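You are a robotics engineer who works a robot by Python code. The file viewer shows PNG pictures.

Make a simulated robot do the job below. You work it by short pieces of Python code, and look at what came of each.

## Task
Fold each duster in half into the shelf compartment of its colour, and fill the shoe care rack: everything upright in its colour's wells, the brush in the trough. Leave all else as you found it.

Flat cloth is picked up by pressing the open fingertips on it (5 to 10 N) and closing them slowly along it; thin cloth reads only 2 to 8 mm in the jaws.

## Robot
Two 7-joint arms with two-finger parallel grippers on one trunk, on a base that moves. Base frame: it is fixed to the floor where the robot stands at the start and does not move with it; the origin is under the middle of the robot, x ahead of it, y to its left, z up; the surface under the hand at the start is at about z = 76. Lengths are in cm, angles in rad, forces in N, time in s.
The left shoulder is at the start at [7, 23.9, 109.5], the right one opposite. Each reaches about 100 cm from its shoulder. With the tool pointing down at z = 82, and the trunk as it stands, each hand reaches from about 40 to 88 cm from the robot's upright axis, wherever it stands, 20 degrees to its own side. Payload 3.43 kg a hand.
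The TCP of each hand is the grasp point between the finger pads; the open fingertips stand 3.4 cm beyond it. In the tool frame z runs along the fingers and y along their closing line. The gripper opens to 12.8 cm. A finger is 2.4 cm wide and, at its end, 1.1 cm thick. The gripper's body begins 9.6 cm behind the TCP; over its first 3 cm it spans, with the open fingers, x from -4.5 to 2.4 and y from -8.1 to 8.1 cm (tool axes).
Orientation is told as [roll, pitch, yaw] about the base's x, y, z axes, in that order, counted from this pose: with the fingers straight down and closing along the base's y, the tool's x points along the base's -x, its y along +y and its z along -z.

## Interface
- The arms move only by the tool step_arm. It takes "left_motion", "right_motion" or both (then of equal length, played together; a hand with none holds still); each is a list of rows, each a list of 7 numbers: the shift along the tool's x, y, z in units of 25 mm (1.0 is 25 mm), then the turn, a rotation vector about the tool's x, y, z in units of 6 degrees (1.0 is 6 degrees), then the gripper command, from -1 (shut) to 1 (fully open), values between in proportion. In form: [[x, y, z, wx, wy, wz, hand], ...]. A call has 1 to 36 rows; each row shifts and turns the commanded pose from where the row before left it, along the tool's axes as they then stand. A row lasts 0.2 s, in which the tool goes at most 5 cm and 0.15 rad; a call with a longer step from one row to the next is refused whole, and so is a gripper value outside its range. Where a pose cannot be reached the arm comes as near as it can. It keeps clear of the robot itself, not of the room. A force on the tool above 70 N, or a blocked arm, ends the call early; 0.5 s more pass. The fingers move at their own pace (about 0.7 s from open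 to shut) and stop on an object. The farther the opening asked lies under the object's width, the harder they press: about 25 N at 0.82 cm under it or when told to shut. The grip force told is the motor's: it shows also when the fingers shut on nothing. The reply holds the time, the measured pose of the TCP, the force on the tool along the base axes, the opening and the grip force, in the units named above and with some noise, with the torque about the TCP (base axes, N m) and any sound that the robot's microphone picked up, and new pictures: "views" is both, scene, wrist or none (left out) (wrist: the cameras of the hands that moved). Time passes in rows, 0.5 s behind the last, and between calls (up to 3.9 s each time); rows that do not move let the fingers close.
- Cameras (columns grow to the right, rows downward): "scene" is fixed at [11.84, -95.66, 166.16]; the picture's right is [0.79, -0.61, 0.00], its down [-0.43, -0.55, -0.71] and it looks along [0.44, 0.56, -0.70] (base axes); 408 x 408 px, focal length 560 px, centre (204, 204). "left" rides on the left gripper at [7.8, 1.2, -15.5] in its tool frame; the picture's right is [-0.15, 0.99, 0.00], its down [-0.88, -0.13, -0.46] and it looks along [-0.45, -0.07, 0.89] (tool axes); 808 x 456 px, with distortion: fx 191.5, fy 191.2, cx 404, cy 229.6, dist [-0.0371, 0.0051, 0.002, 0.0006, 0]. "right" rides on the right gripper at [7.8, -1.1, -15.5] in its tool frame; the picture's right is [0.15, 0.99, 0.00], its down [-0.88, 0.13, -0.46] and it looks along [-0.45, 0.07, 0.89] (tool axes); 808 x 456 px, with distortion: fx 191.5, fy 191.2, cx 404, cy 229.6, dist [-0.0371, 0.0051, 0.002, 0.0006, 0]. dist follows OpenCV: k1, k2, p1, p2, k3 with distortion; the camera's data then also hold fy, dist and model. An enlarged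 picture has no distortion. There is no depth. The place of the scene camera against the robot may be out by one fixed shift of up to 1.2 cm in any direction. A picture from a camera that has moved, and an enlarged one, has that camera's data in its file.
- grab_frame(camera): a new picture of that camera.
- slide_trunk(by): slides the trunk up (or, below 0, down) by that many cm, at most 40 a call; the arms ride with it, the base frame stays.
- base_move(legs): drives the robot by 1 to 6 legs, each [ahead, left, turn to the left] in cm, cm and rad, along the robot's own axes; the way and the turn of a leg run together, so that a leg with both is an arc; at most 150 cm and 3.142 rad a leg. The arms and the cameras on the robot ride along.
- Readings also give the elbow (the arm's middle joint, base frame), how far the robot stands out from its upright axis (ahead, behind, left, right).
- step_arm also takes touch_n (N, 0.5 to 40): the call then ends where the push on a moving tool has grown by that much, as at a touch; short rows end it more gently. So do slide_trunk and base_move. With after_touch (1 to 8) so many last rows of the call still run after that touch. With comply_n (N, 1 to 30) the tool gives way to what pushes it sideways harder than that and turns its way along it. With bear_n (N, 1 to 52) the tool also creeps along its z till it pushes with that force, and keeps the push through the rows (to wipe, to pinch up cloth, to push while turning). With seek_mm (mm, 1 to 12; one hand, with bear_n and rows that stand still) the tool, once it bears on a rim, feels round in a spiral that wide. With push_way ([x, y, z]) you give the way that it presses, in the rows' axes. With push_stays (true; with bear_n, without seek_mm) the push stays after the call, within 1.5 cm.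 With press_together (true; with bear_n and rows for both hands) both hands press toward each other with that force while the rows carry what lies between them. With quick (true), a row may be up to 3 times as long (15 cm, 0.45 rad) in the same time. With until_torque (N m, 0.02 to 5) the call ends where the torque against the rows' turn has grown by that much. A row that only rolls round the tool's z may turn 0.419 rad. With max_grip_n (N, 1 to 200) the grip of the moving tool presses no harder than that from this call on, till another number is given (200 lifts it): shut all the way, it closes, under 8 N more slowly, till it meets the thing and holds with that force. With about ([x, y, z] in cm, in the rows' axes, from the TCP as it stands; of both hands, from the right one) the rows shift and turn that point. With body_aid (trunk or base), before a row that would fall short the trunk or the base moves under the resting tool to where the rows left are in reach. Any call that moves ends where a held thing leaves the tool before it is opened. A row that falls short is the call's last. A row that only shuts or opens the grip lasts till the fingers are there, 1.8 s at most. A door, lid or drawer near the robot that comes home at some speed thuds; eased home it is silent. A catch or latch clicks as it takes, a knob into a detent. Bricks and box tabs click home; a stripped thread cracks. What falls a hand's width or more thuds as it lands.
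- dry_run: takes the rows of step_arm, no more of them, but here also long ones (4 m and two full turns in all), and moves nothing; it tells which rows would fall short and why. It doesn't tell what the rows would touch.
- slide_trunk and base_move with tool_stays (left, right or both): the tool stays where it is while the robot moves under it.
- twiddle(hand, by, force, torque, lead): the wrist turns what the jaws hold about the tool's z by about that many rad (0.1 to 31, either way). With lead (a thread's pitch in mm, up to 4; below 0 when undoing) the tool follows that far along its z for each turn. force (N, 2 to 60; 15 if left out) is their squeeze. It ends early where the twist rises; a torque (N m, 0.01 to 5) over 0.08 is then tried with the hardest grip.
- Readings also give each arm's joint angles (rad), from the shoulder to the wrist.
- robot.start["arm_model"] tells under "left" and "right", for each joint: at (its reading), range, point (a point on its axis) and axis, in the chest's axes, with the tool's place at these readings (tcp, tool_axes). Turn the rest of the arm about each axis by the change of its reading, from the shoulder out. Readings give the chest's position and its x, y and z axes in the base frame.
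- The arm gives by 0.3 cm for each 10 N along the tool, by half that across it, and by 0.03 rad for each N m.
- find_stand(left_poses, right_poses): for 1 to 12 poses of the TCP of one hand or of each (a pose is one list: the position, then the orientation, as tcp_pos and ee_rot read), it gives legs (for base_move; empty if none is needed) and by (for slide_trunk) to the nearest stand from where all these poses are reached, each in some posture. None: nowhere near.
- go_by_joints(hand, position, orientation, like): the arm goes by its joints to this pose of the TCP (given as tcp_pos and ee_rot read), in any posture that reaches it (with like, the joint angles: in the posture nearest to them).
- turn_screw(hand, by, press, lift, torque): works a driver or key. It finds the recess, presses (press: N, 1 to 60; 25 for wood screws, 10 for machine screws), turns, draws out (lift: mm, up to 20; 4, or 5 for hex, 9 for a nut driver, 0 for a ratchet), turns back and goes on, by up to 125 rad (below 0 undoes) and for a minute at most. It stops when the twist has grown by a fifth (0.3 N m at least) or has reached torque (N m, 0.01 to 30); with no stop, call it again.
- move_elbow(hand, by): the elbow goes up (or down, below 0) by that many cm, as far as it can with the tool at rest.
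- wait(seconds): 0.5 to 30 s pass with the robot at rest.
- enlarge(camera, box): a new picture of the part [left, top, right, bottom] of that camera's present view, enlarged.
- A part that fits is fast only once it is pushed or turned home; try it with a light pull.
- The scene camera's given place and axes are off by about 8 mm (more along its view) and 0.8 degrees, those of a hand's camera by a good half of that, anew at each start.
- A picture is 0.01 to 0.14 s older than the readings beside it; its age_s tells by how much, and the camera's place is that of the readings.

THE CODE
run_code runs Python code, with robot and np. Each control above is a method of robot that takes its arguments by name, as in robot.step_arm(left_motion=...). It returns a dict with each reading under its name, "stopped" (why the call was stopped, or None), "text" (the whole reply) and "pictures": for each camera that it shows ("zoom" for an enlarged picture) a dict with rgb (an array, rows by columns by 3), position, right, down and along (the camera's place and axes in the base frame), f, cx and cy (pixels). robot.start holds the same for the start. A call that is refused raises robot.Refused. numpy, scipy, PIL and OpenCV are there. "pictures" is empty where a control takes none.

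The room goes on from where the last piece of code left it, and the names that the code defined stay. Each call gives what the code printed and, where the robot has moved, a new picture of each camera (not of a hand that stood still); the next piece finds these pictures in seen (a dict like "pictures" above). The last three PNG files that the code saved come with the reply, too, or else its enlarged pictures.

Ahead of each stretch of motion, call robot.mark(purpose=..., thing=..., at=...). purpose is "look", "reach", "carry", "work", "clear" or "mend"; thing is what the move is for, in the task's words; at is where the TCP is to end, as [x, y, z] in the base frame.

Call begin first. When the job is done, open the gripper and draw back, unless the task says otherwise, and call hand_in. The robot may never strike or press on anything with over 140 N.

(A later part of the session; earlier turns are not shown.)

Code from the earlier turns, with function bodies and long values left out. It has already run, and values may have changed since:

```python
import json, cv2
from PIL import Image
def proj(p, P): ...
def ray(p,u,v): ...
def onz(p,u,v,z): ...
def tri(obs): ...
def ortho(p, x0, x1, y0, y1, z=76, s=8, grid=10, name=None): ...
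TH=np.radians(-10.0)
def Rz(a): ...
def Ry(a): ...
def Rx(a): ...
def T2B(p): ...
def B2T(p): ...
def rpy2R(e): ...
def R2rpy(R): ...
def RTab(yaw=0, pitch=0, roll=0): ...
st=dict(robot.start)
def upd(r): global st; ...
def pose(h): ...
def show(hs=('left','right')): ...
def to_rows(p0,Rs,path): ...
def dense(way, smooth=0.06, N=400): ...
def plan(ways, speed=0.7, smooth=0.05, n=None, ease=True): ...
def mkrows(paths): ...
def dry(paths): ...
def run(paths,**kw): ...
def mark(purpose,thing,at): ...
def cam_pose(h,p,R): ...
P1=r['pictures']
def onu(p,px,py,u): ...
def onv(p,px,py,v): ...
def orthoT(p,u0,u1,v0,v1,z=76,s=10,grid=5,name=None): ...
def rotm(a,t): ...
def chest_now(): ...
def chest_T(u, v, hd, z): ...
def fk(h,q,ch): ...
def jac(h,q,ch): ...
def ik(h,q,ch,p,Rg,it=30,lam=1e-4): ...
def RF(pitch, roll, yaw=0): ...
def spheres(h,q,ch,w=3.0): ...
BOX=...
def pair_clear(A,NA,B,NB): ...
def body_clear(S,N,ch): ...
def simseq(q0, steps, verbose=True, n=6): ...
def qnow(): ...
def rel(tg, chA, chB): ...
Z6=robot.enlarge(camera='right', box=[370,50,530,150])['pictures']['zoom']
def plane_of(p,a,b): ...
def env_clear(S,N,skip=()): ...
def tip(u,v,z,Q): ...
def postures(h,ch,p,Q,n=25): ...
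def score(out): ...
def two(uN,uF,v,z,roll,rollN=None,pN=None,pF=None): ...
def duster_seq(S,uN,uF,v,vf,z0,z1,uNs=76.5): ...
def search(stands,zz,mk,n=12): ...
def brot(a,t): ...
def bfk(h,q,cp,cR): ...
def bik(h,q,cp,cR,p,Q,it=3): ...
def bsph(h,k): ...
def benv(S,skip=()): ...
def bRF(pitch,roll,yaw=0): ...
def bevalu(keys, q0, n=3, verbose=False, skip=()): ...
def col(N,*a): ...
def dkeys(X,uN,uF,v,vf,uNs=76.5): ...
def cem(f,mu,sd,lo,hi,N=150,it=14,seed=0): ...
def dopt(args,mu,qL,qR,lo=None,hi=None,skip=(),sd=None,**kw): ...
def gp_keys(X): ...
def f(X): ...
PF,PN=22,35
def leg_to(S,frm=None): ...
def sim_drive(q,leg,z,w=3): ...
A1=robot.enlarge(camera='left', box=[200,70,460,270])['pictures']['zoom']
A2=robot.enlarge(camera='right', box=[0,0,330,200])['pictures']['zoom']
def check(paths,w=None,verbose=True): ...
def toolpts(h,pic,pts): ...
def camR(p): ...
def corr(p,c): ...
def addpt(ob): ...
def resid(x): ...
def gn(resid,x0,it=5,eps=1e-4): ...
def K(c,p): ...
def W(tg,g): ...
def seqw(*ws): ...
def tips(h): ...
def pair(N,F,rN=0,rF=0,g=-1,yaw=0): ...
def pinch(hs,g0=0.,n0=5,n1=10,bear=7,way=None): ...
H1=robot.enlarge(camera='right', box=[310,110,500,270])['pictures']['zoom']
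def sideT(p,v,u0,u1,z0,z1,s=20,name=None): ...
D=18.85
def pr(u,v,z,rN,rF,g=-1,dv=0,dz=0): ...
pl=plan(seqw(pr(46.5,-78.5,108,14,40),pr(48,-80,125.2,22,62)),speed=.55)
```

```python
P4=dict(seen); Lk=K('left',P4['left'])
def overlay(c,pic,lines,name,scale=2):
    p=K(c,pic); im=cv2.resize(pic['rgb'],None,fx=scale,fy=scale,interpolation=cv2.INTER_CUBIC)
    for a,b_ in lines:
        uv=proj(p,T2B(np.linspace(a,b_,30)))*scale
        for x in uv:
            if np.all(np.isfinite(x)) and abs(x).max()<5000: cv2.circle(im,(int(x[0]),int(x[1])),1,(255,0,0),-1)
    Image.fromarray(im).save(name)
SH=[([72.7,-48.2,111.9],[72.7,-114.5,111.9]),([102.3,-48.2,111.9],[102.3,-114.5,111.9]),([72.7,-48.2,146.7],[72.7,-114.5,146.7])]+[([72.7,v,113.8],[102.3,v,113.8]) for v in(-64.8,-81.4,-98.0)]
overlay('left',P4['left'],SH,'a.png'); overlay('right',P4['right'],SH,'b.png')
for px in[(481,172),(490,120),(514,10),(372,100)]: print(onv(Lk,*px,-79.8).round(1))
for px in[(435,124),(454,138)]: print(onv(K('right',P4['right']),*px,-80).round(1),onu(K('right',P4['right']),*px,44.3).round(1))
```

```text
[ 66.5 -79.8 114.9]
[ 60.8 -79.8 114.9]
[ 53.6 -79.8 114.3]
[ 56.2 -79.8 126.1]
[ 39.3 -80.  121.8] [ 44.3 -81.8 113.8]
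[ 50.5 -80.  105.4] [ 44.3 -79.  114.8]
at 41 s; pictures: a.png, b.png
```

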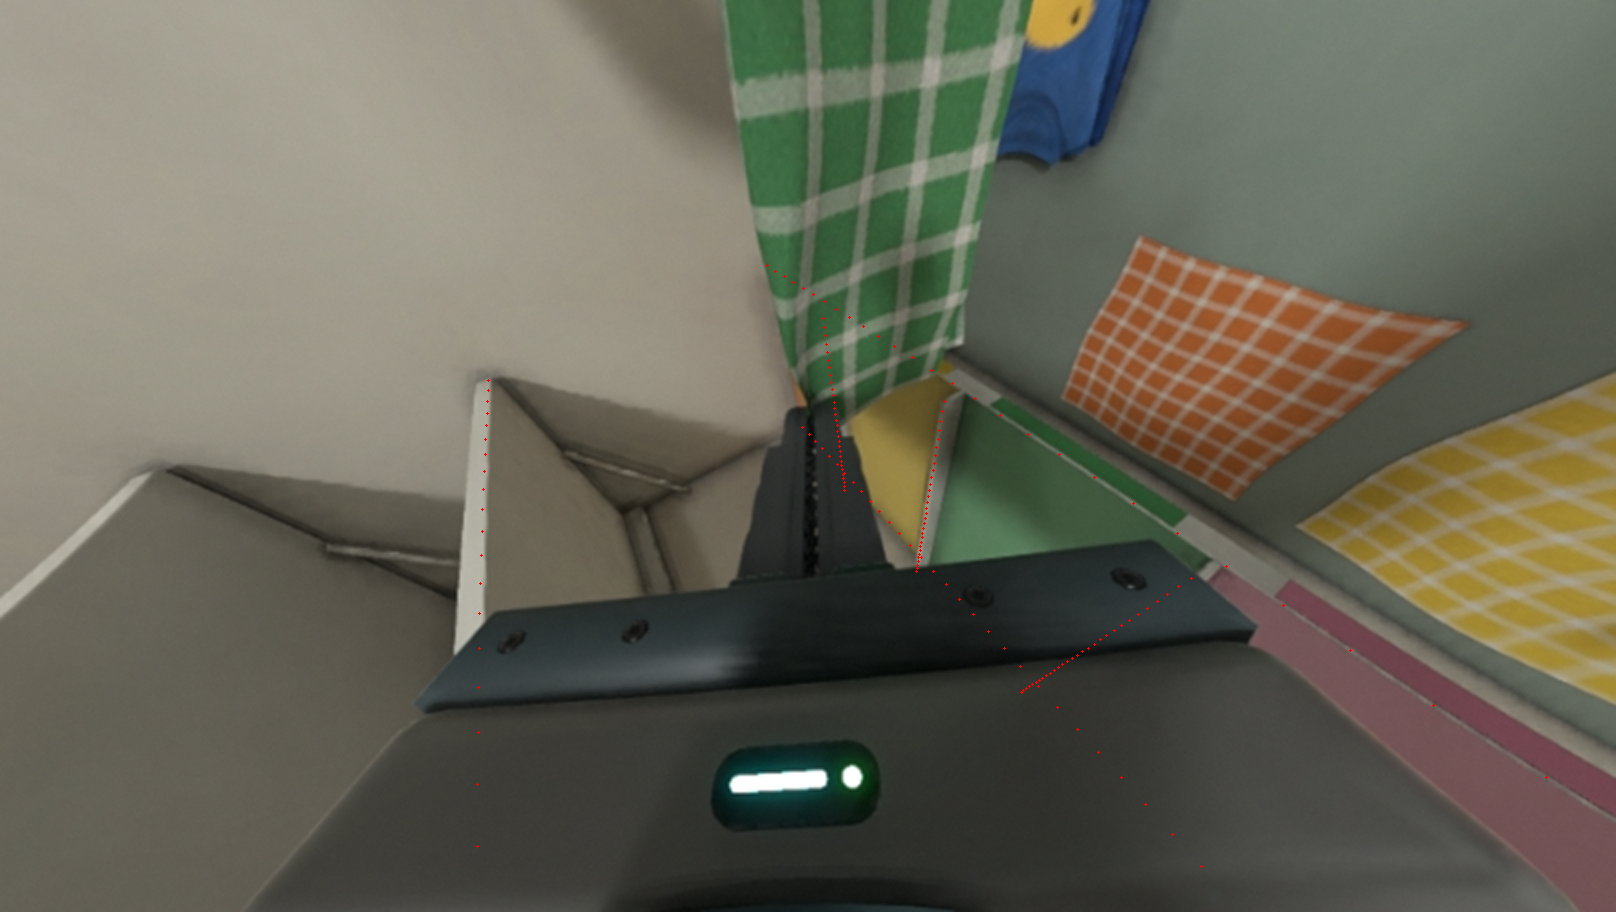

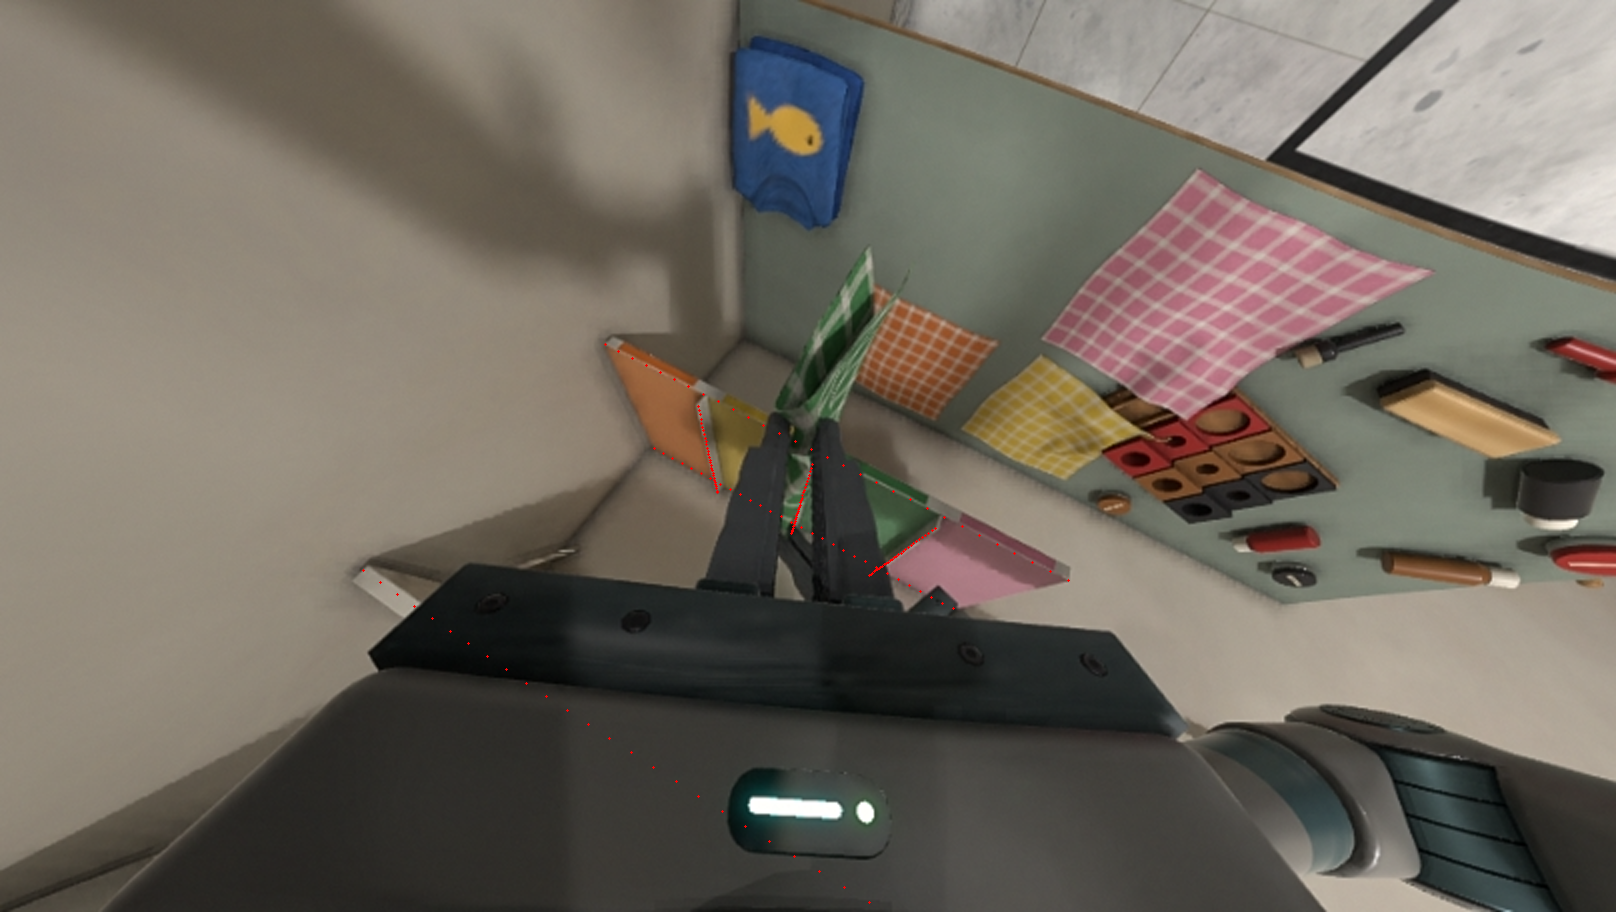

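```python
pl1=plan(seqw(pr(60,-81,126.2,22,63),pr(78.2,-81.2,126,24,63)),speed=.55)
q=check(pl1); dry(pl1)
mark('carry','green duster',tip(78.2,-69,114.1,RF(PN,36))[0])
r=run(pl1); show()
if not r['stopped']:
    pl2=plan(seqw(pr(78.2,-79.8,123,26,58),pr(78.2,-73.5,117.3,32,46),pr(78.2,-69,114.2,36,40,dz=-.3)),speed=.25)
    check(pl2); r=run(pl2); show(); print(tips('left'),tips('right'))
```

```text
rows 13 env (2.5, 'flange-upper', 'right', 12) pair (5.8, 'cam/body', 12) lim 0.10 err 0.0349 {'l': [56.0, -43.0, 133.0], 'r': [31.0, -82.0, 140.0]}
left hand would fall short: row 12, 13 (row 12: the arm is stretched; short by 1.1 cm and 0.0 rad; no clear posture reaches the last pose from here; it does with the base 10.0 cm ahead and 0.0 to the left; with body_aid the robot looks for a place from which the rows are in reach)
t 45.2 stopped: None base [-5.55, -37.5, -0.701] chest z 126.87
  left T [ 94.12 -78.57 127.36] rpy [-64.5  -9.6  20. ] F [-0.6 -1.2  0.3] w 0.24 gf 25.1 elb [ 56. -42. 133.] q [ 1.67  0.09 -1.09  0.23  1.77 -0.8   0.67]
  right T [ 75.31 -80.16 128.73] rpy [-28.3 -31.4  15.8] F [-0.9  0.  -0.6] w 1.23 gf 22.2 elb [ 30. -83. 140.] q [ 1.88  0.09 -1.58  1.04  1.23 -1.33  0.33]
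  ! left hand out of reach, approached as far as the arm can: row 12 (row 12: the arm is stretched; short by 1.2 cm and 0.0 rad)
rows 17 env (3.1, 'wrist-upper', 'left', 0) pair (1.5, 'fore/wrist', 16) lim 0.00 err 0.0231 {'l': [57.0, -41.0, 131.0], 'r': [35.0, -76.0, 135.0]}
t 47.1 stopped: None base [-5.55, -37.51, -0.701] chest z 126.87
  left T [ 94.17 -78.51 126.95] rpy [-64.   -9.7  19.4] F [0.4 0.9 0. ] w 0.24 gf 24.8 elb [ 56. -42. 133.] q [ 1.67  0.09 -1.09  0.22  1.77 -0.82  0.64]
  right T [ 75.42 -79.65 127.52] rpy [-29.  -31.4  16.3] F [ 0.1 -0.2  0.3] w 1.23 gf 22.0 elb [ 30. -83. 140.] q [ 1.87  0.08 -1.59  1.05  1.21 -1.32  0.35]
  ! left hand out of reach, approached as far as the arm can: row 2 (row 2: the arm is stretched; short by 0.9 cm and 0.017 rad)
[ 95.42648949 -81.30833053 125.48099117] [ 77.36720534 -80.80384014 124.98294151]
at 47 s; pictures: scene, right, left
```

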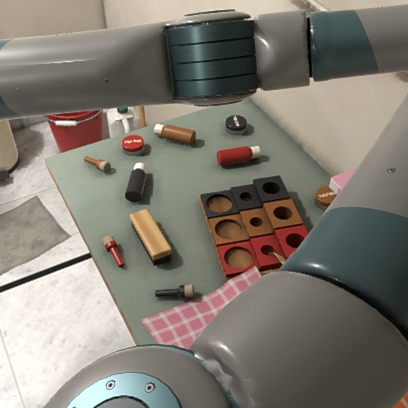

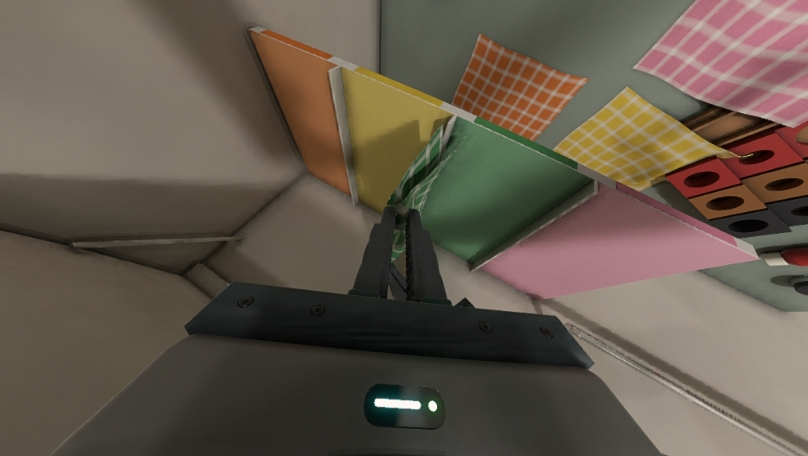

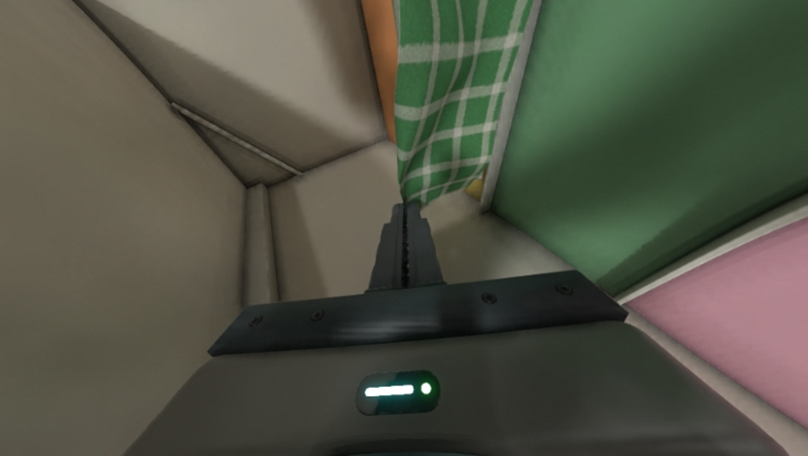

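```python
def stand_now():
    x,y,hd=st['robot x, y, heading']; p=B2T([x,y,0]); return (p[0],p[1],np.degrees(hd-TH))
def TT(d): return {h:d[h][:2] for h in d}
print(stand_now())
for S in[(7,-38,-30),(6,-42,-30),(8,-40,-34),(7,-36,-34),(9,-38,-36)]:
    c=chest_T(*S,127); hold={h:pose(h) for h in('left','right')}; print(S)
    simseq(qnow(),[('hold',chest_now(),hold),('base',c,hold),('in',c,TT(pr(78.2,-79.8,123,24,60))),('lay',c,TT(pr(78.2,-69,114.2,32,44,dz=-.3))),('up',c,TT(pr(74,-66,119,32,44))),('back',c,TT(pr(48,-62,120,15,30))),('above',c,TT(pr(46,-49,88,0,0))),('pinch',c,TT(pr(49.5,-47,76.6,0,0)))][0:],n=4)
```

```text
(np.float64(1.0478601150688016), np.float64(-37.903886201539386), np.float64(-30.164341438670704))
(7, -38, -30)
hold     env (2.6, 'l:wrist-upper') pair (5.7, 'cam/body') body 15 lim 0.14 err 0.008
base     env (3.5, 'l:wrist-upper') pair (5.8, 'cam/body') body 16 lim 0.48 err 0.000
in       env (3.9, 'r:wrist-upper') pair (6.3, 'cam/body') body 17 lim 0.61 err 0.000
lay      env (4.2, 'l:body-shelf') pair (5.6, 'cam/body') body 15 lim 0.42 err 0.000
up       env (2.9, 'l:wrist-strut2') pair (5.5, 'cam/body') body 15 lim 0.42 err 0.000
back     env (1.0, 'l:wrist-upper') pair (5.6, 'cam/body') body 12 lim 0.12 err 0.000
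above    env (7.6, 'l:body-shelf') pair (4.7, 'cam/body') body 7 lim 0.03 err 0.000
pinch    env (5.4, 'l:body-rack') pair (4.7, 'cam/body') body 8 lim 0.23 err 0.000
(6, -42, -30)
hold     env (2.6, 'l:wrist-upper') pair (5.7, 'cam/body') body 15 lim 0.14 err 0.008
base     env (3.5, 'l:wrist-upper') pair (5.8, 'cam/body') body 16 lim 0.51 err 0.000
in       env (3.8, 'r:wrist-upper') pair (6.3, 'cam/body') body 16 lim 0.54 err 0.000
lay      env (4.2, 'l:body-shelf') pair (5.6, 'cam/body') body 14 lim 0.33 err 0.000
up       env (2.9, 'l:wrist-strut2') pair (5.5, 'cam/body') body 14 lim 0.33 err 0.000
back     env (1.0, 'l:wrist-upper') pair (5.6, 'cam/body') body 11 lim 0.17 err 0.000
above    env (7.6, 'l:body-shelf') pair (4.7, 'cam/body') body 6 lim 0.10 err 0.000
pinch    env (5.4, 'l:body-rack') pair (4.7, 'cam/body') body 6 lim 0.29 err 0.000
(8, -40, -34)
hold     env (2.6, 'l:wrist-upper') pair (5.7, 'cam/body') body 15 lim 0.14 err 0.008
base     env (3.6, 'l:wrist-upper') pair (5.8, 'cam/body') body 15 lim 0.50 err 0.000
in       env (3.9, 'r:wrist-upper') pair (6.3, 'cam/body') body 16 lim 0.51 err 0.000
lay      env (4.1, 'l:wrist-strut2') pair (5.6, 'cam/body') body 14 lim 0.31 err 0.000
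up       env (2.8, 'l:wrist-strut2') pair (5.5, 'cam/body') body 14 lim 0.32 err 0.000
back     env (0.9, 'l:wrist-upper') pair (5.6, 'cam/body') body 10 lim 0.15 err 0.000
above    env (7.6, 'l:body-shelf') pair (4.7, 'cam/body') body 5 lim 0.06 err 0.000
pinch    env (5.4, 'l:body-rack') pair (4.7, 'cam/body') body 5 lim 0.27 err 0.000
(7, -36, -34)
hold     env (2.6, 'l:wrist-upper') pair (5.7, 'cam/body') body 15 lim 0.14 err 0.008
base     env (3.5, 'l:wrist-upper') pair (5.8, 'cam/body') body 16 lim 0.50 err 0.000
in       env (4.0, 'r:flange-upper') pair (6.3, 'cam/body') body 16 lim 0.53 err 0.000
lay      env (4.2, 'l:wrist-strut2') pair (5.6, 'cam/body') body 14 lim 0.36 err 0.000
up       env (2.8, 'l:wrist-strut2') pair (5.5, 'cam/body') body 14 lim 0.37 err 0.000
back     env (0.9, 'l:wrist-upper') pair (5.6, 'cam/body') body 13 lim 0.16 err 0.000
above    env (7.6, 'l:body-shelf') pair (4.7, 'cam/body') body 8 lim 0.06 err 0.000
pinch    env (5.4, 'l:body-rack') pair (4.7, 'cam/body') body 8 lim 0.25 err 0.000
(9, -38, -36)
hold     env (2.6, 'l:wrist-upper') pair (5.7, 'cam/body') body 15 lim 0.14 err 0.008
base     env (3.6, 'l:wrist-upper') pair (5.8, 'cam/body') body 15 lim 0.50 err 0.000
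in       env (3.9, 'r:wrist-upper') pair (6.3, 'cam/body') body 16 lim 0.51 err 0.000
lay      env (4.1, 'l:wrist-strut2') pair (5.6, 'cam/body') body 14 lim 0.32 err 0.000
up       env (2.7, 'l:wrist-strut2') pair (5.5, 'cam/body') body 14 lim 0.33 err 0.000
back     env (0.9, 'l:wrist-upper') pair (5.6, 'cam/body') body 11 lim 0.13 err 0.000
above    env (7.6, 'l:body-shelf') pair (4.7, 'cam/body') body 5 lim 0.03 err 0.000
pinch    env (5.4, 'l:body-rack') pair (4.7, 'cam/body') body 6 lim 0.24 err 0.000
at 47 s; pictures: none, as the robot has not moved
```

```python
def go(paths,force=False,**kw):
    check(paths); n=len(next(iter(paths.values())))
    if n<=36:
        t=robot.dry_run(**mkrows(paths))['text']
        if 'every row is in reach' not in t and not force: print('NOT RUN:',t); raise RuntimeError('dry run')
    r=run(paths,**kw); show(tuple(paths)); print('  tips',{h[0]:tips(h).round(2).tolist() for h in paths}); 
    return r
mark('carry','green duster',tip(78.2,-69,114.1,RF(PN,33))[0])
upd(robot.base_move(legs=[leg_to((5.2,-38.3,-30.2))],tool_stays='both')); show()
pl2=plan(seqw(pr(78,-79.8,123,25,60),pr(78.2,-73.5,117.3,30,50),pr(78.2,-69,114.2,33,43,dz=-.3)),speed=.25)
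go(pl2);
```

```text
t 50.6 stopped: None base [-1.68, -39.07, -0.7] chest z 126.88
  left T [ 93.81 -78.31 127.  ] rpy [-64.   -9.7  19.3] F [0.3 0.8 0.1] w 0.24 gf 24.7 elb [ 64. -33. 129.] q [ 1.59  0.33 -1.22  0.84  1.53 -0.73  1.18]
  right T [ 75.39 -79.7  127.54] rpy [-29.  -31.5  16.2] F [-0.6  0.4  0.2] w 1.23 gf 22.3 elb [ 32. -87. 140.] q [ 1.89  0.18 -1.58  1.28  1.2  -1.38  0.47]
rows 17 env (3.7, 'wrist-upper', 'left', 0) pair (5.4, 'cam/body', 15) lim 0.37 err 0.0002 {'l': [66.0, -26.0, 127.0], 'r': [38.0, -80.0, 136.0]}
t 55.4 stopped: None base [-1.68, -39.07, -0.7] chest z 127.15
  left T [ 95.69 -66.88 116.  ] rpy [-45.1 -15.8  15.3] F [-0.5  0.2  0.3] w 0.24 gf 24.5 elb [ 66. -25. 127.] q [ 1.55  0.51 -1.33  1.    1.45 -0.92  1.16]
  right T [ 76.43 -67.47 116.6 ] rpy [-38.1 -28.8  20.5] F [-0.2 -1.   0.8] w 1.23 gf 21.9 elb [ 37. -80. 136.] q [ 1.78 -0.03 -1.71  1.37  0.99 -1.46  0.76]
  tips {'l': [96.95, -69.03, 113.69], 'r': [78.37, -68.99, 114.25]}
at 55 s; pictures: scene, right, left
```

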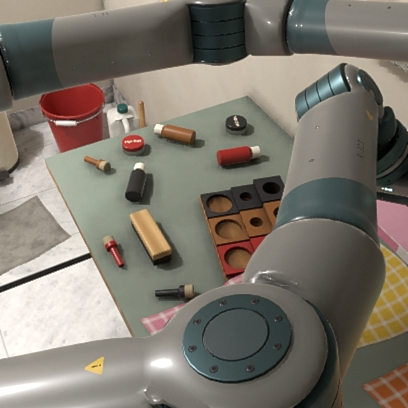

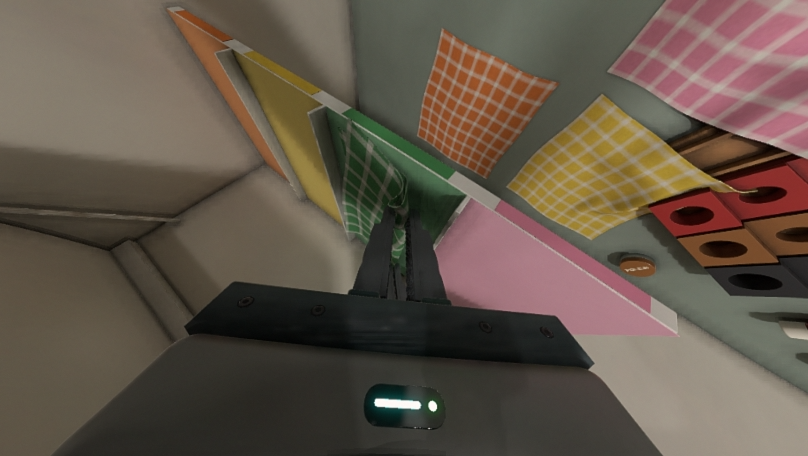

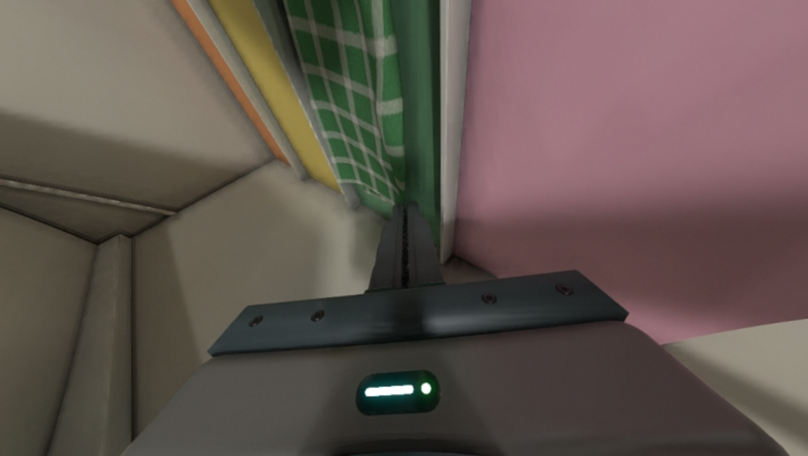

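```python
H1=robot.enlarge(camera='right', box=[280,90,500,260])['pictures']['zoom']
H2=robot.enlarge(camera='left', box=[250,0,500,240])['pictures']['zoom']
orthoT(K('right',H1),70,104,-86,-60,z=112.3,s=20,name='a.png');
Image.fromarray(np.clip(H1['rgb']*1.7,0,255).astype(np.uint8)).save('b.png');Image.fromarray(np.clip(H2['rgb']*1.7,0,255).astype(np.uint8)).save('c.png')
```

```text
at 55 s; pictures: a.png, b.png, c.png
```

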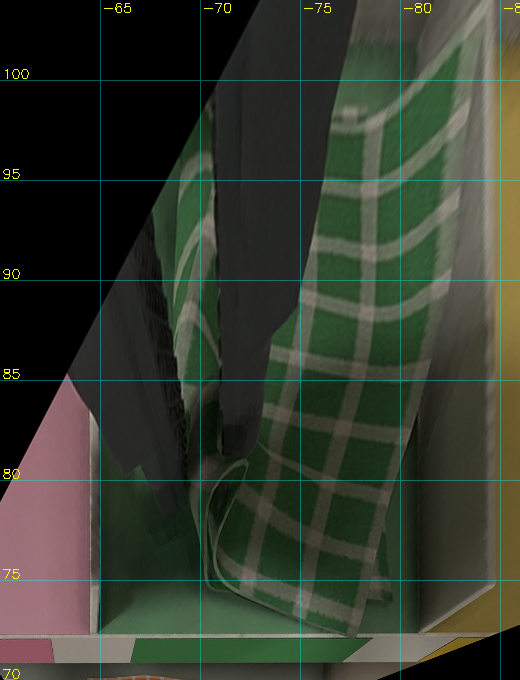

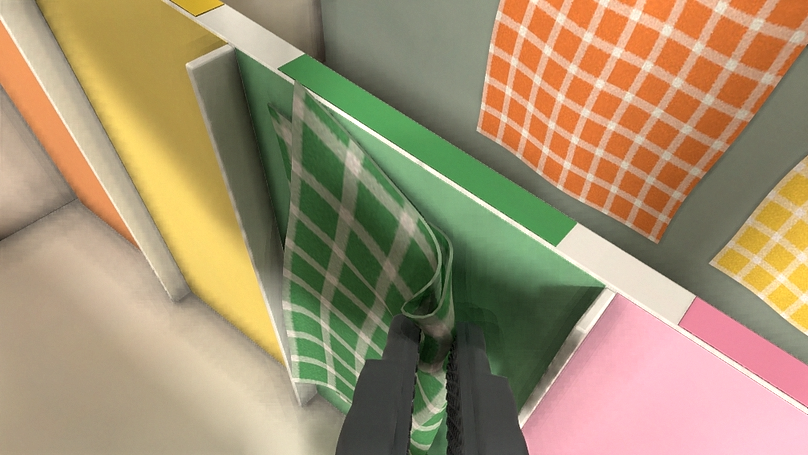

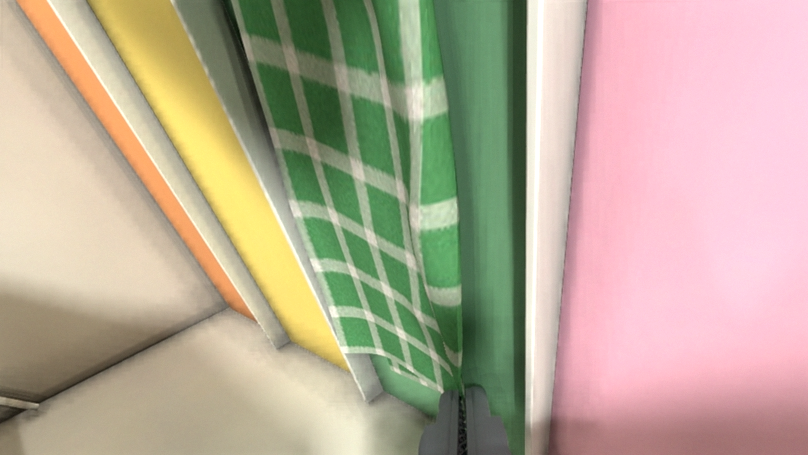

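```python
pl=plan(seqw(pair((79.3,-68.0,114.1),(98.1,-67.5,113.8),27,40)),n=5)
go(pl)
H1=robot.enlarge(camera='right', box=[280,90,500,260])['pictures']['zoom']
H2=robot.enlarge(camera='left', box=[250,0,500,240])['pictures']['zoom']
orthoT(K('right',H1),70,104,-86,-60,z=112.3,s=20,name='a.png');
Image.fromarray(np.clip(H1['rgb']*1.7,0,255).astype(np.uint8)).save('b.png');Image.fromarray(np.clip(H2['rgb']*1.7,0,255).astype(np.uint8)).save('c.png')
```

```text
rows 5 env (3.5, 'wrist-strut2', 'left', 4) pair (5.2, 'cam/body', 0) lim 0.37 err 0.0002 {'l': [66.0, -26.0, 127.0], 'r': [38.0, -80.0, 135.0]}
t 57.5 stopped: None base [-1.68, -39.07, -0.7] chest z 127.15
  left T [ 96.92 -65.48 116.13] rpy [-42.2 -16.6  15. ] F [ 0.  -0.1  0.6] w 0.24 gf 25.1 elb [ 66. -26. 128.] q [ 1.56  0.5  -1.33  0.96  1.45 -0.97  1.11]
  right T [ 77.22 -66.59 116.31] rpy [-32.1 -30.8  17.8] F [ 0.3 -0.   1.1] w 1.23 gf 22.2 elb [ 37. -80. 135.] q [ 1.76 -0.03 -1.66  1.32  1.02 -1.41  0.74]
  tips {'l': [98.21, -67.5, 113.72], 'r': [79.17, -67.86, 113.83]}
at 58 s; pictures: scene, right, left, a.png, b.png, c.png
```

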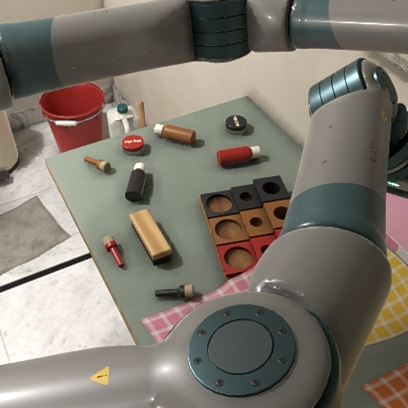

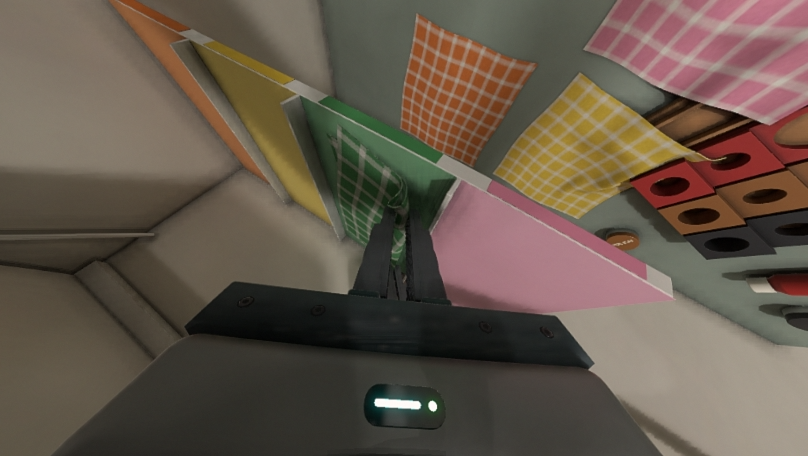

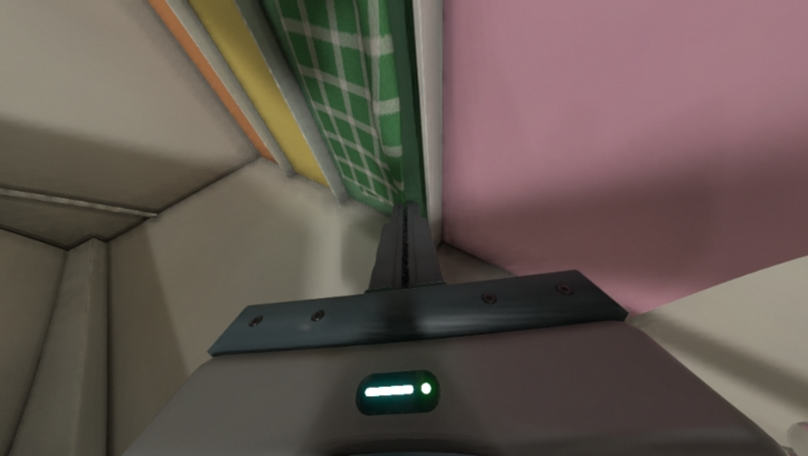

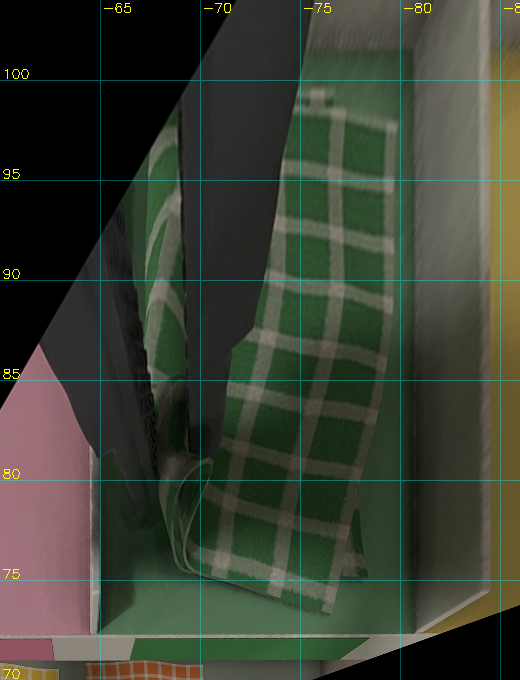

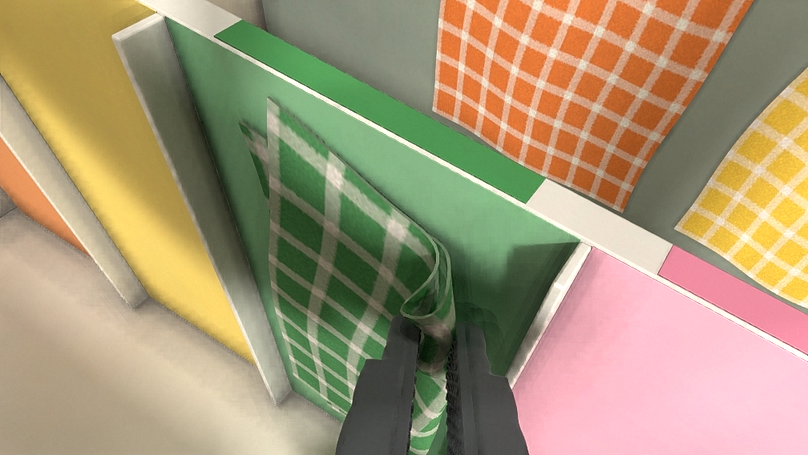

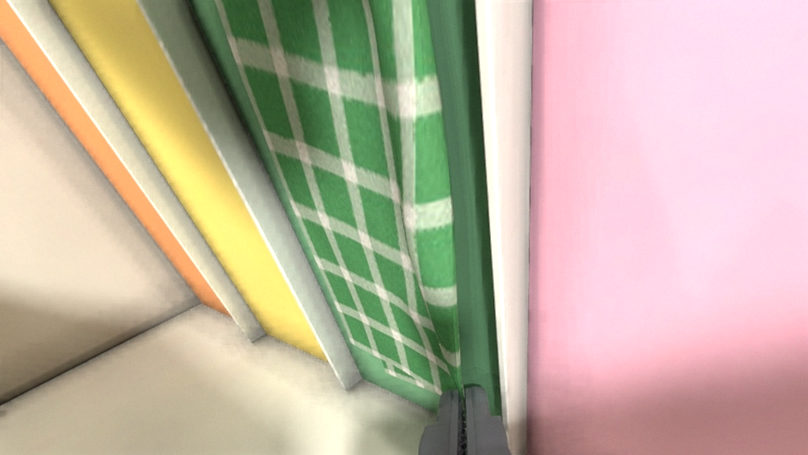

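```python
def gw(w): return w/6.4-1
def pair(N,F,rN=0,rF=0,g=-1,yaw=0,gF=None): return {'left':(*tip(*F,RF(PF,rF,yaw)),g if gF is None else gF),'right':(*tip(*N,RF(PN,rN,yaw)),g)}
def cat(*pls): return {h:sum((p[h] for p in pls),[]) for h in pls[0]}
def rows_at(*ws): return {h:[w[h] for w in ws] for h in ws[0]}
o1=pair((79.1,-67.9,114.4),(98.0,-67.5,114.1),27,41,gw(2.7),gF=gw(1.9))
pl=rows_at(o1,o1,o1,pair((78.8,-67.6,115.2),(97.7,-67.1,114.9),27,42,gw(2.7),gF=gw(1.9)),pair((78.2,-67,116.4),(97,-66.4,116),27,44,gw(2.7),gF=gw(1.9)),pair((77.2,-66.4,117.8),(95.8,-65.8,117.3),27,46,gw(2.7),gF=gw(1.9)),pair((75.6,-66,119),(94,-65.5,118.3),27,48,gw(2.7),gF=gw(1.9)),pair((74,-66,119.6),(92.4,-65.5,118.8),27,49,gw(2.7),gF=gw(1.9)))
mark('clear','green duster',pl['right'][-1][0])
go(pl)
def shelfview(v0=-86,v1=-60,box=[250,40,520,260],cam='right'):
    H=robot.enlarge(camera=cam, box=box)['pictures']['zoom']
    im=orthoT(K(cam,H),70,104,v0,v1,z=112.3,s=20); Image.fromarray(np.clip(im*1.5,0,255).astype(np.uint8)).save('a.png')
    Image.fromarray(np.clip(H['rgb']*1.7,0,255).astype(np.uint8)).save('b.png'); return H
shelfview();
```

```text
rows 8 env (3.2, 'wrist-strut2', 'left', 3) pair (6.0, 'cam/body', 0) lim 0.38 err 0.0001 {'l': [66.0, -18.0, 127.0], 'r': [36.0, -82.0, 139.0]}
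t 59.7 stopped: None base [-1.68, -39.07, -0.7] chest z 126.83
  left T [ 91.03 -63.09 120.86] rpy [-51.4 -14.6  16.7] F [ 0.2 -1.  -0.5] w 1.93 gf 0.1 elb [ 66. -18. 127.] q [ 1.57  0.69 -1.31  1.35  1.41 -0.9   1.36]
  right T [ 72.12 -64.85 122.29] rpy [-32.1 -30.8  17.8] F [ 0.3  0.1 -0.2] w 2.71 gf 0.0 elb [ 36. -82. 139.] q [ 1.87  0.02 -1.61  1.5   1.11 -1.53  0.82]
  tips {'l': [92.3, -65.48, 118.81], 'r': [74.07, -66.12, 119.81]}
at 60 s; pictures: scene, right, left, a.png, b.png
```

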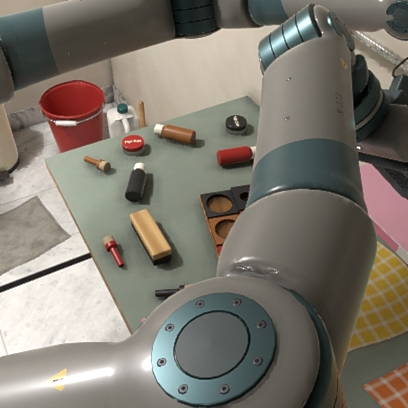

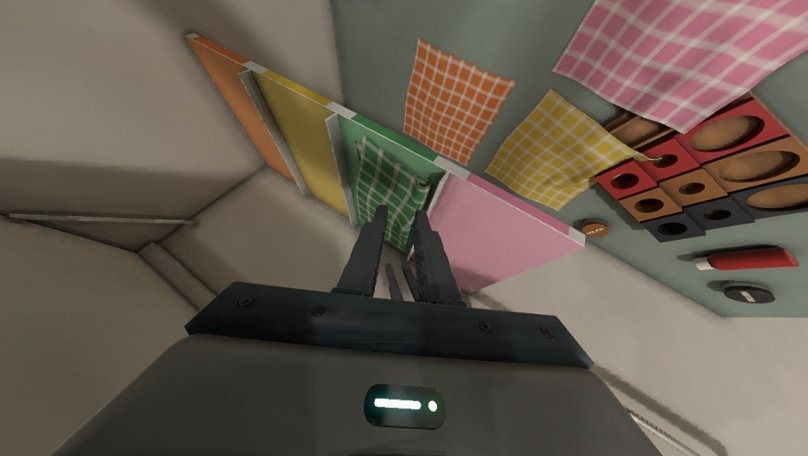

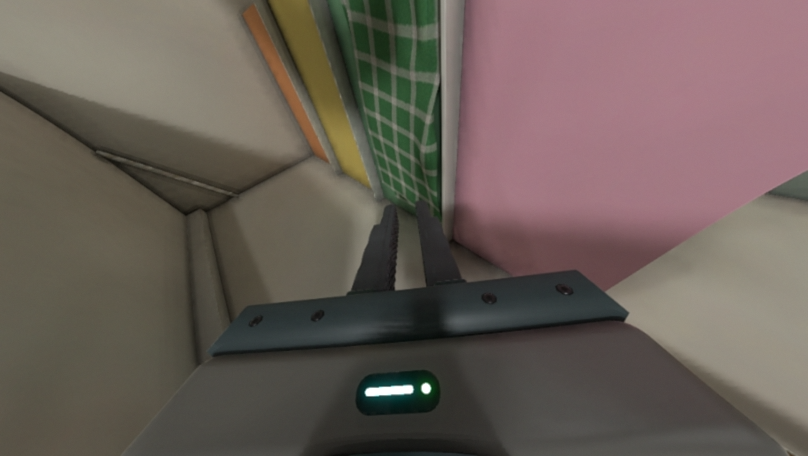

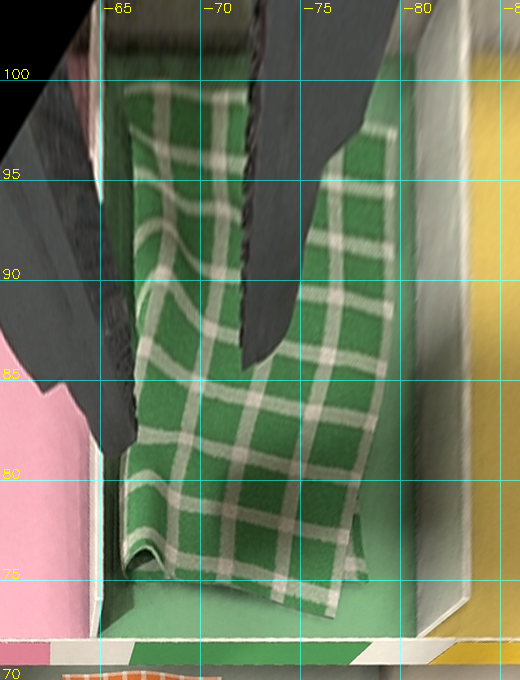

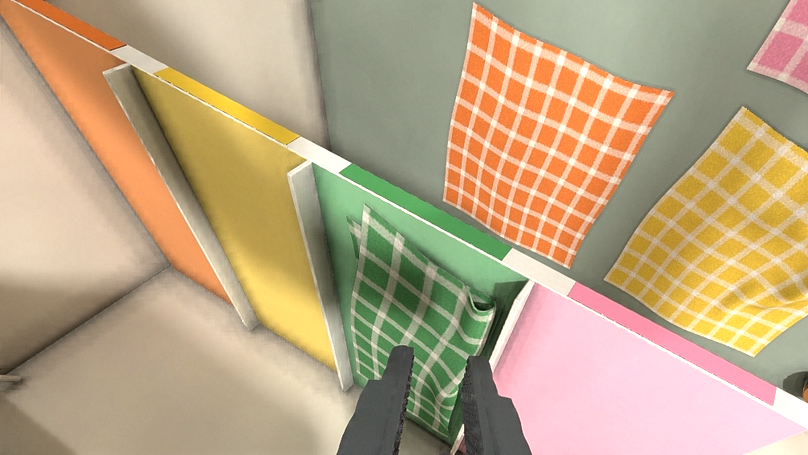

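```python
A3=robot.enlarge(camera='right', box=[530,0,808,250])['pictures']['zoom']
A2k,A1k,Z6k,A3k=K('right',A2),K('left',A1),K('right',Z6),K('right',A3)
Zs3=robot.enlarge(camera='scene', box=[190,165,330,305])['pictures']['zoom']
ims=[orthoT(p,58,96,-52,-6,z=78.0,s=14) for p in(A1k,Z6k,K('right',P1['right']),A3k)]
Image.fromarray(np.vstack([np.hstack(ims[:2]),np.hstack([orthoT(K('scene',P1['scene']),58,96,-52,-6,z=78.0,s=14),ims[3]])])).save('a.png')
Image.fromarray(A3['rgb']).resize((1616,910),Image.LANCZOS).save('b.png')
```

```text
at 60 s; pictures: a.png, b.png
```

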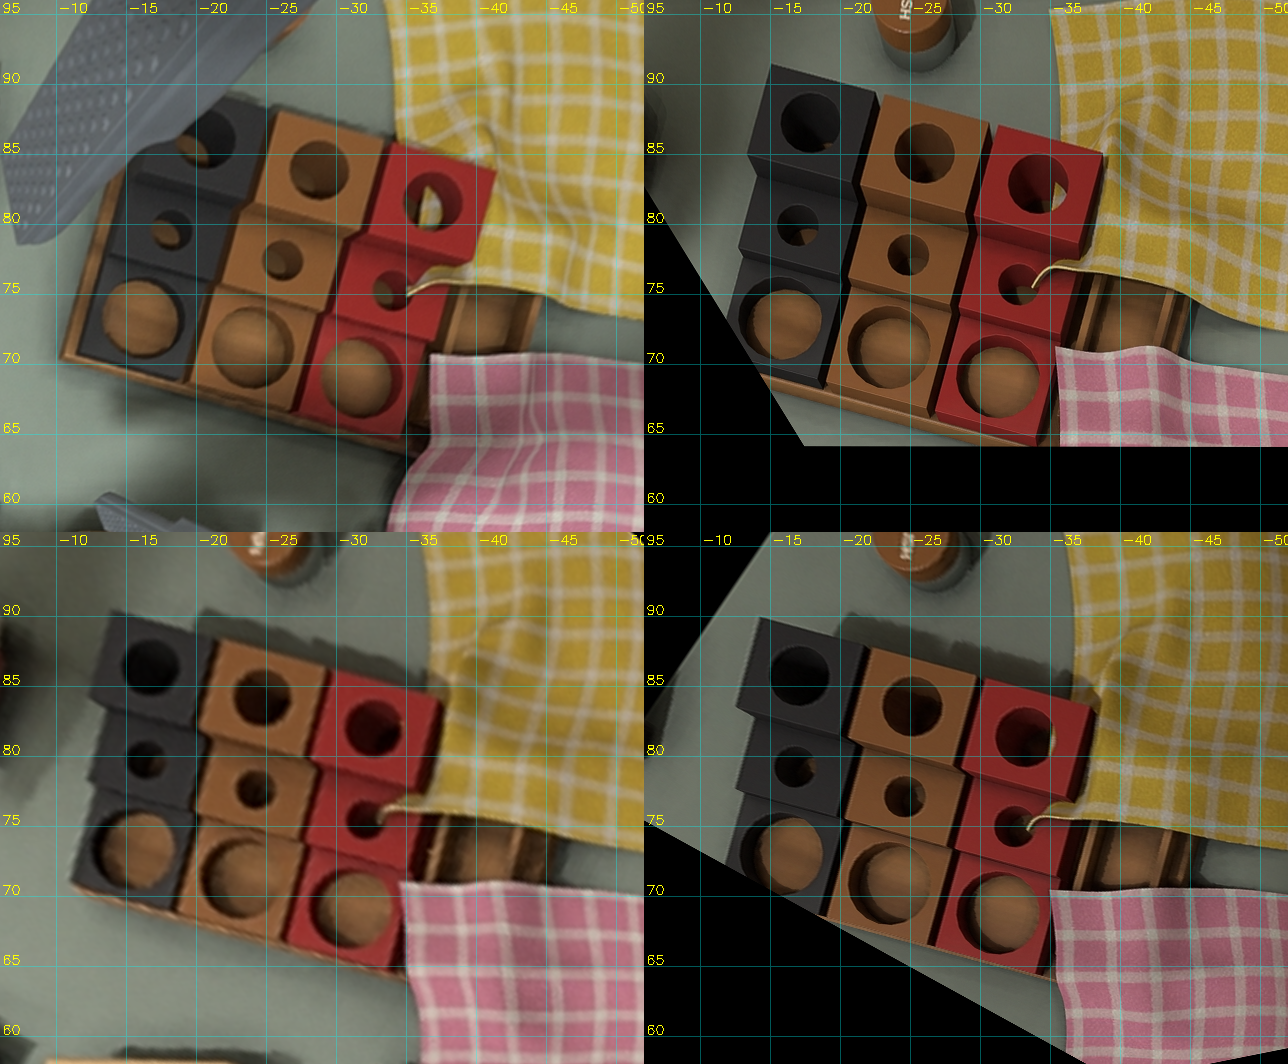

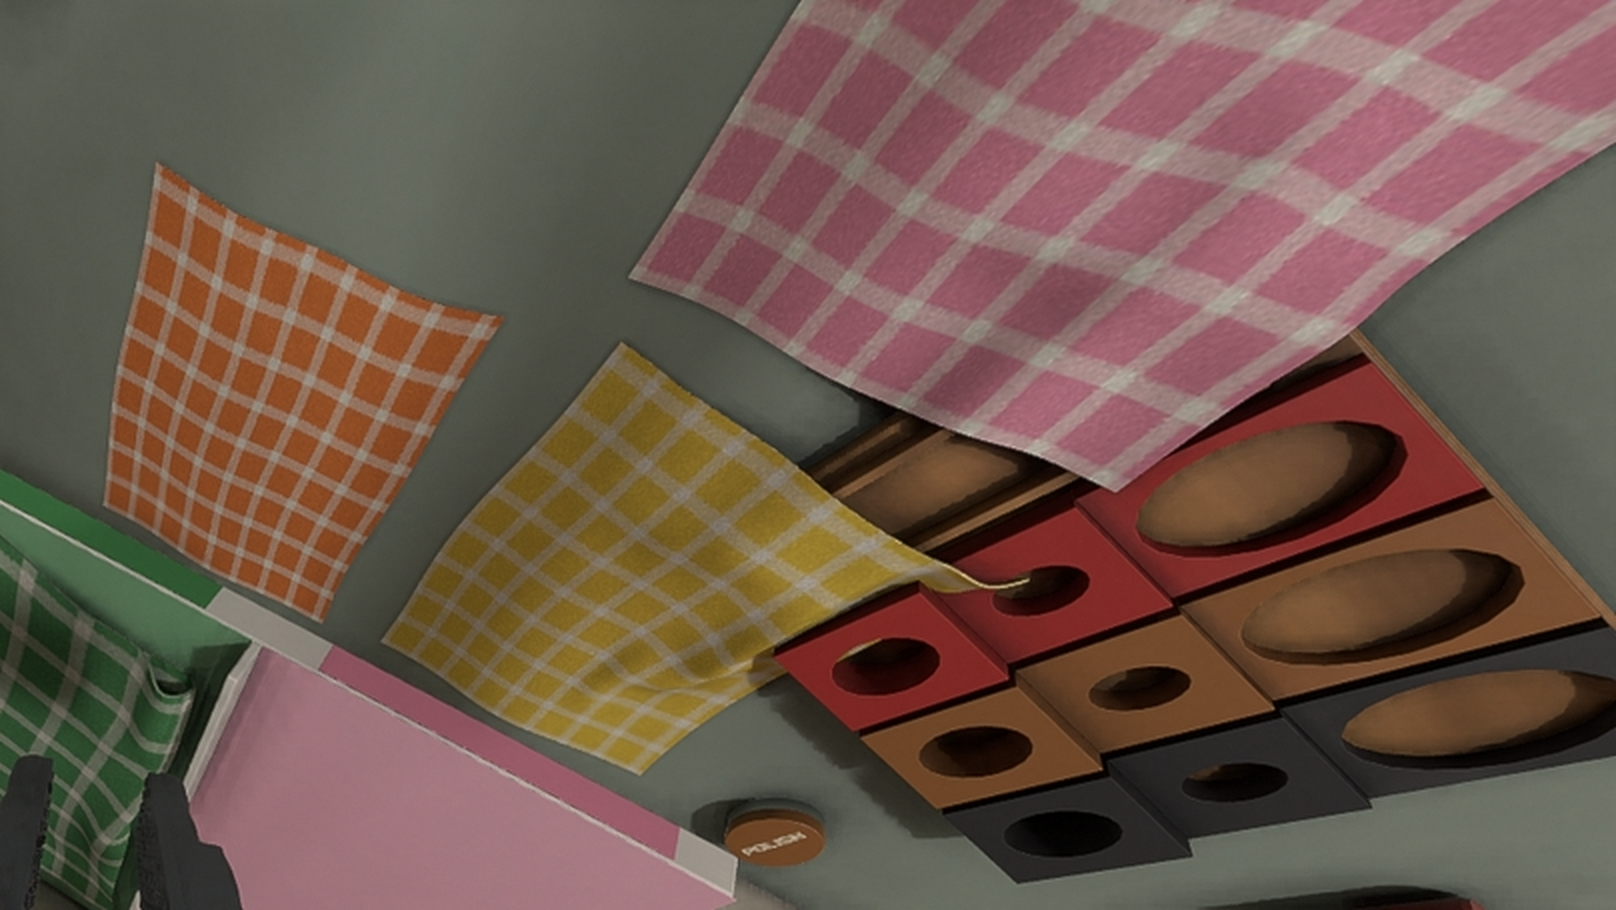

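```python
BOX['rack']=([64,-43,76],[90,-10,81.5])
pl=plan(seqw(pair((50,-62,120),(68,-61,119),20,46,gw(4),gF=gw(3)),pair((48.5,-55,103),(66,-54,102),8,22,gw(6.4),gF=gw(5.2)),pair((48.5,-47.5,85),(66.3,-47.8,85),0,0,gw(6.4),gF=gw(5.2))),speed=.7)
q=check(pl); dry(pl); print(q)
```

```text
rows 20 env (5.3, 'wrist-upper', 'left', 3) pair (3.6, 'cam/body', 18) lim 0.13 err 0.0001 {'l': [65.0, -16.0, 119.0], 'r': [36.0, -81.0, 113.0]}
every row is in reach
{'left': array([ 1.36018447,  0.70223833, -1.79357144,  2.06835151,  0.89192595,
       -1.49575564,  2.00395101]), 'right': array([ 1.28128889,  0.00319471, -1.97039648,  2.18254013,  0.49681019,
       -1.55201893,  1.79623769])}
at 60 s; pictures: scene
```

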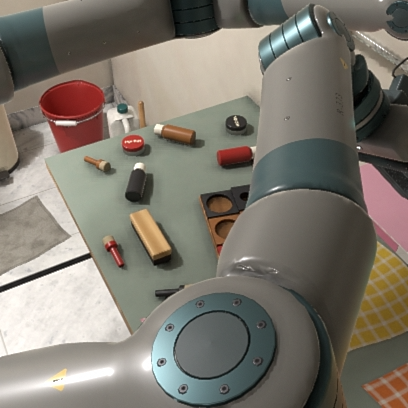

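```python
mark('reach','pink duster',pl['right'][-1][0])
go(pl)
H1=robot.enlarge(camera='right', box=[250,100,600,300])['pictures']['zoom']
H2=robot.enlarge(camera='left', box=[200,0,640,260])['pictures']['zoom']
orthoT(K('right',H1),42,78,-66,-28,z=76.15,s=18,name='a.png');orthoT(K('left',H2),42,78,-66,-28,z=76.15,s=18,name='b.png');
```

```text
rows 20 env (5.3, 'wrist-upper', 'left', 3) pair (3.6, 'cam/body', 18) lim 0.13 err 0.0001 {'l': [65.0, -16.0, 119.0], 'r': [36.0, -81.0, 113.0]}
t 65.0 stopped: None base [-1.68, -39.07, -0.7] chest z 126.86
  left T [ 64.97 -47.53  88.52] rpy [ -0.2 -21.8  -0.1] F [-0.5  0.6  0.6] w 5.22 gf 0.1 elb [ 65. -16. 119.] q [ 1.37  0.71 -1.8   2.09  0.9  -1.5   2.01]
  right T [ 46.49 -47.48  87.9 ] rpy [  0.1 -35.   -0.1] F [ 1.1 -0.   0.5] w 6.43 gf 0.0 elb [ 37. -80. 115.] q [ 1.32 -0.02 -2.    2.19  0.52 -1.54  1.85]
  tips {'l': [66.23, -47.55, 85.36], 'r': [48.44, -47.48, 85.11]}
at 65 s; pictures: scene, right, left, a.png, b.png
```

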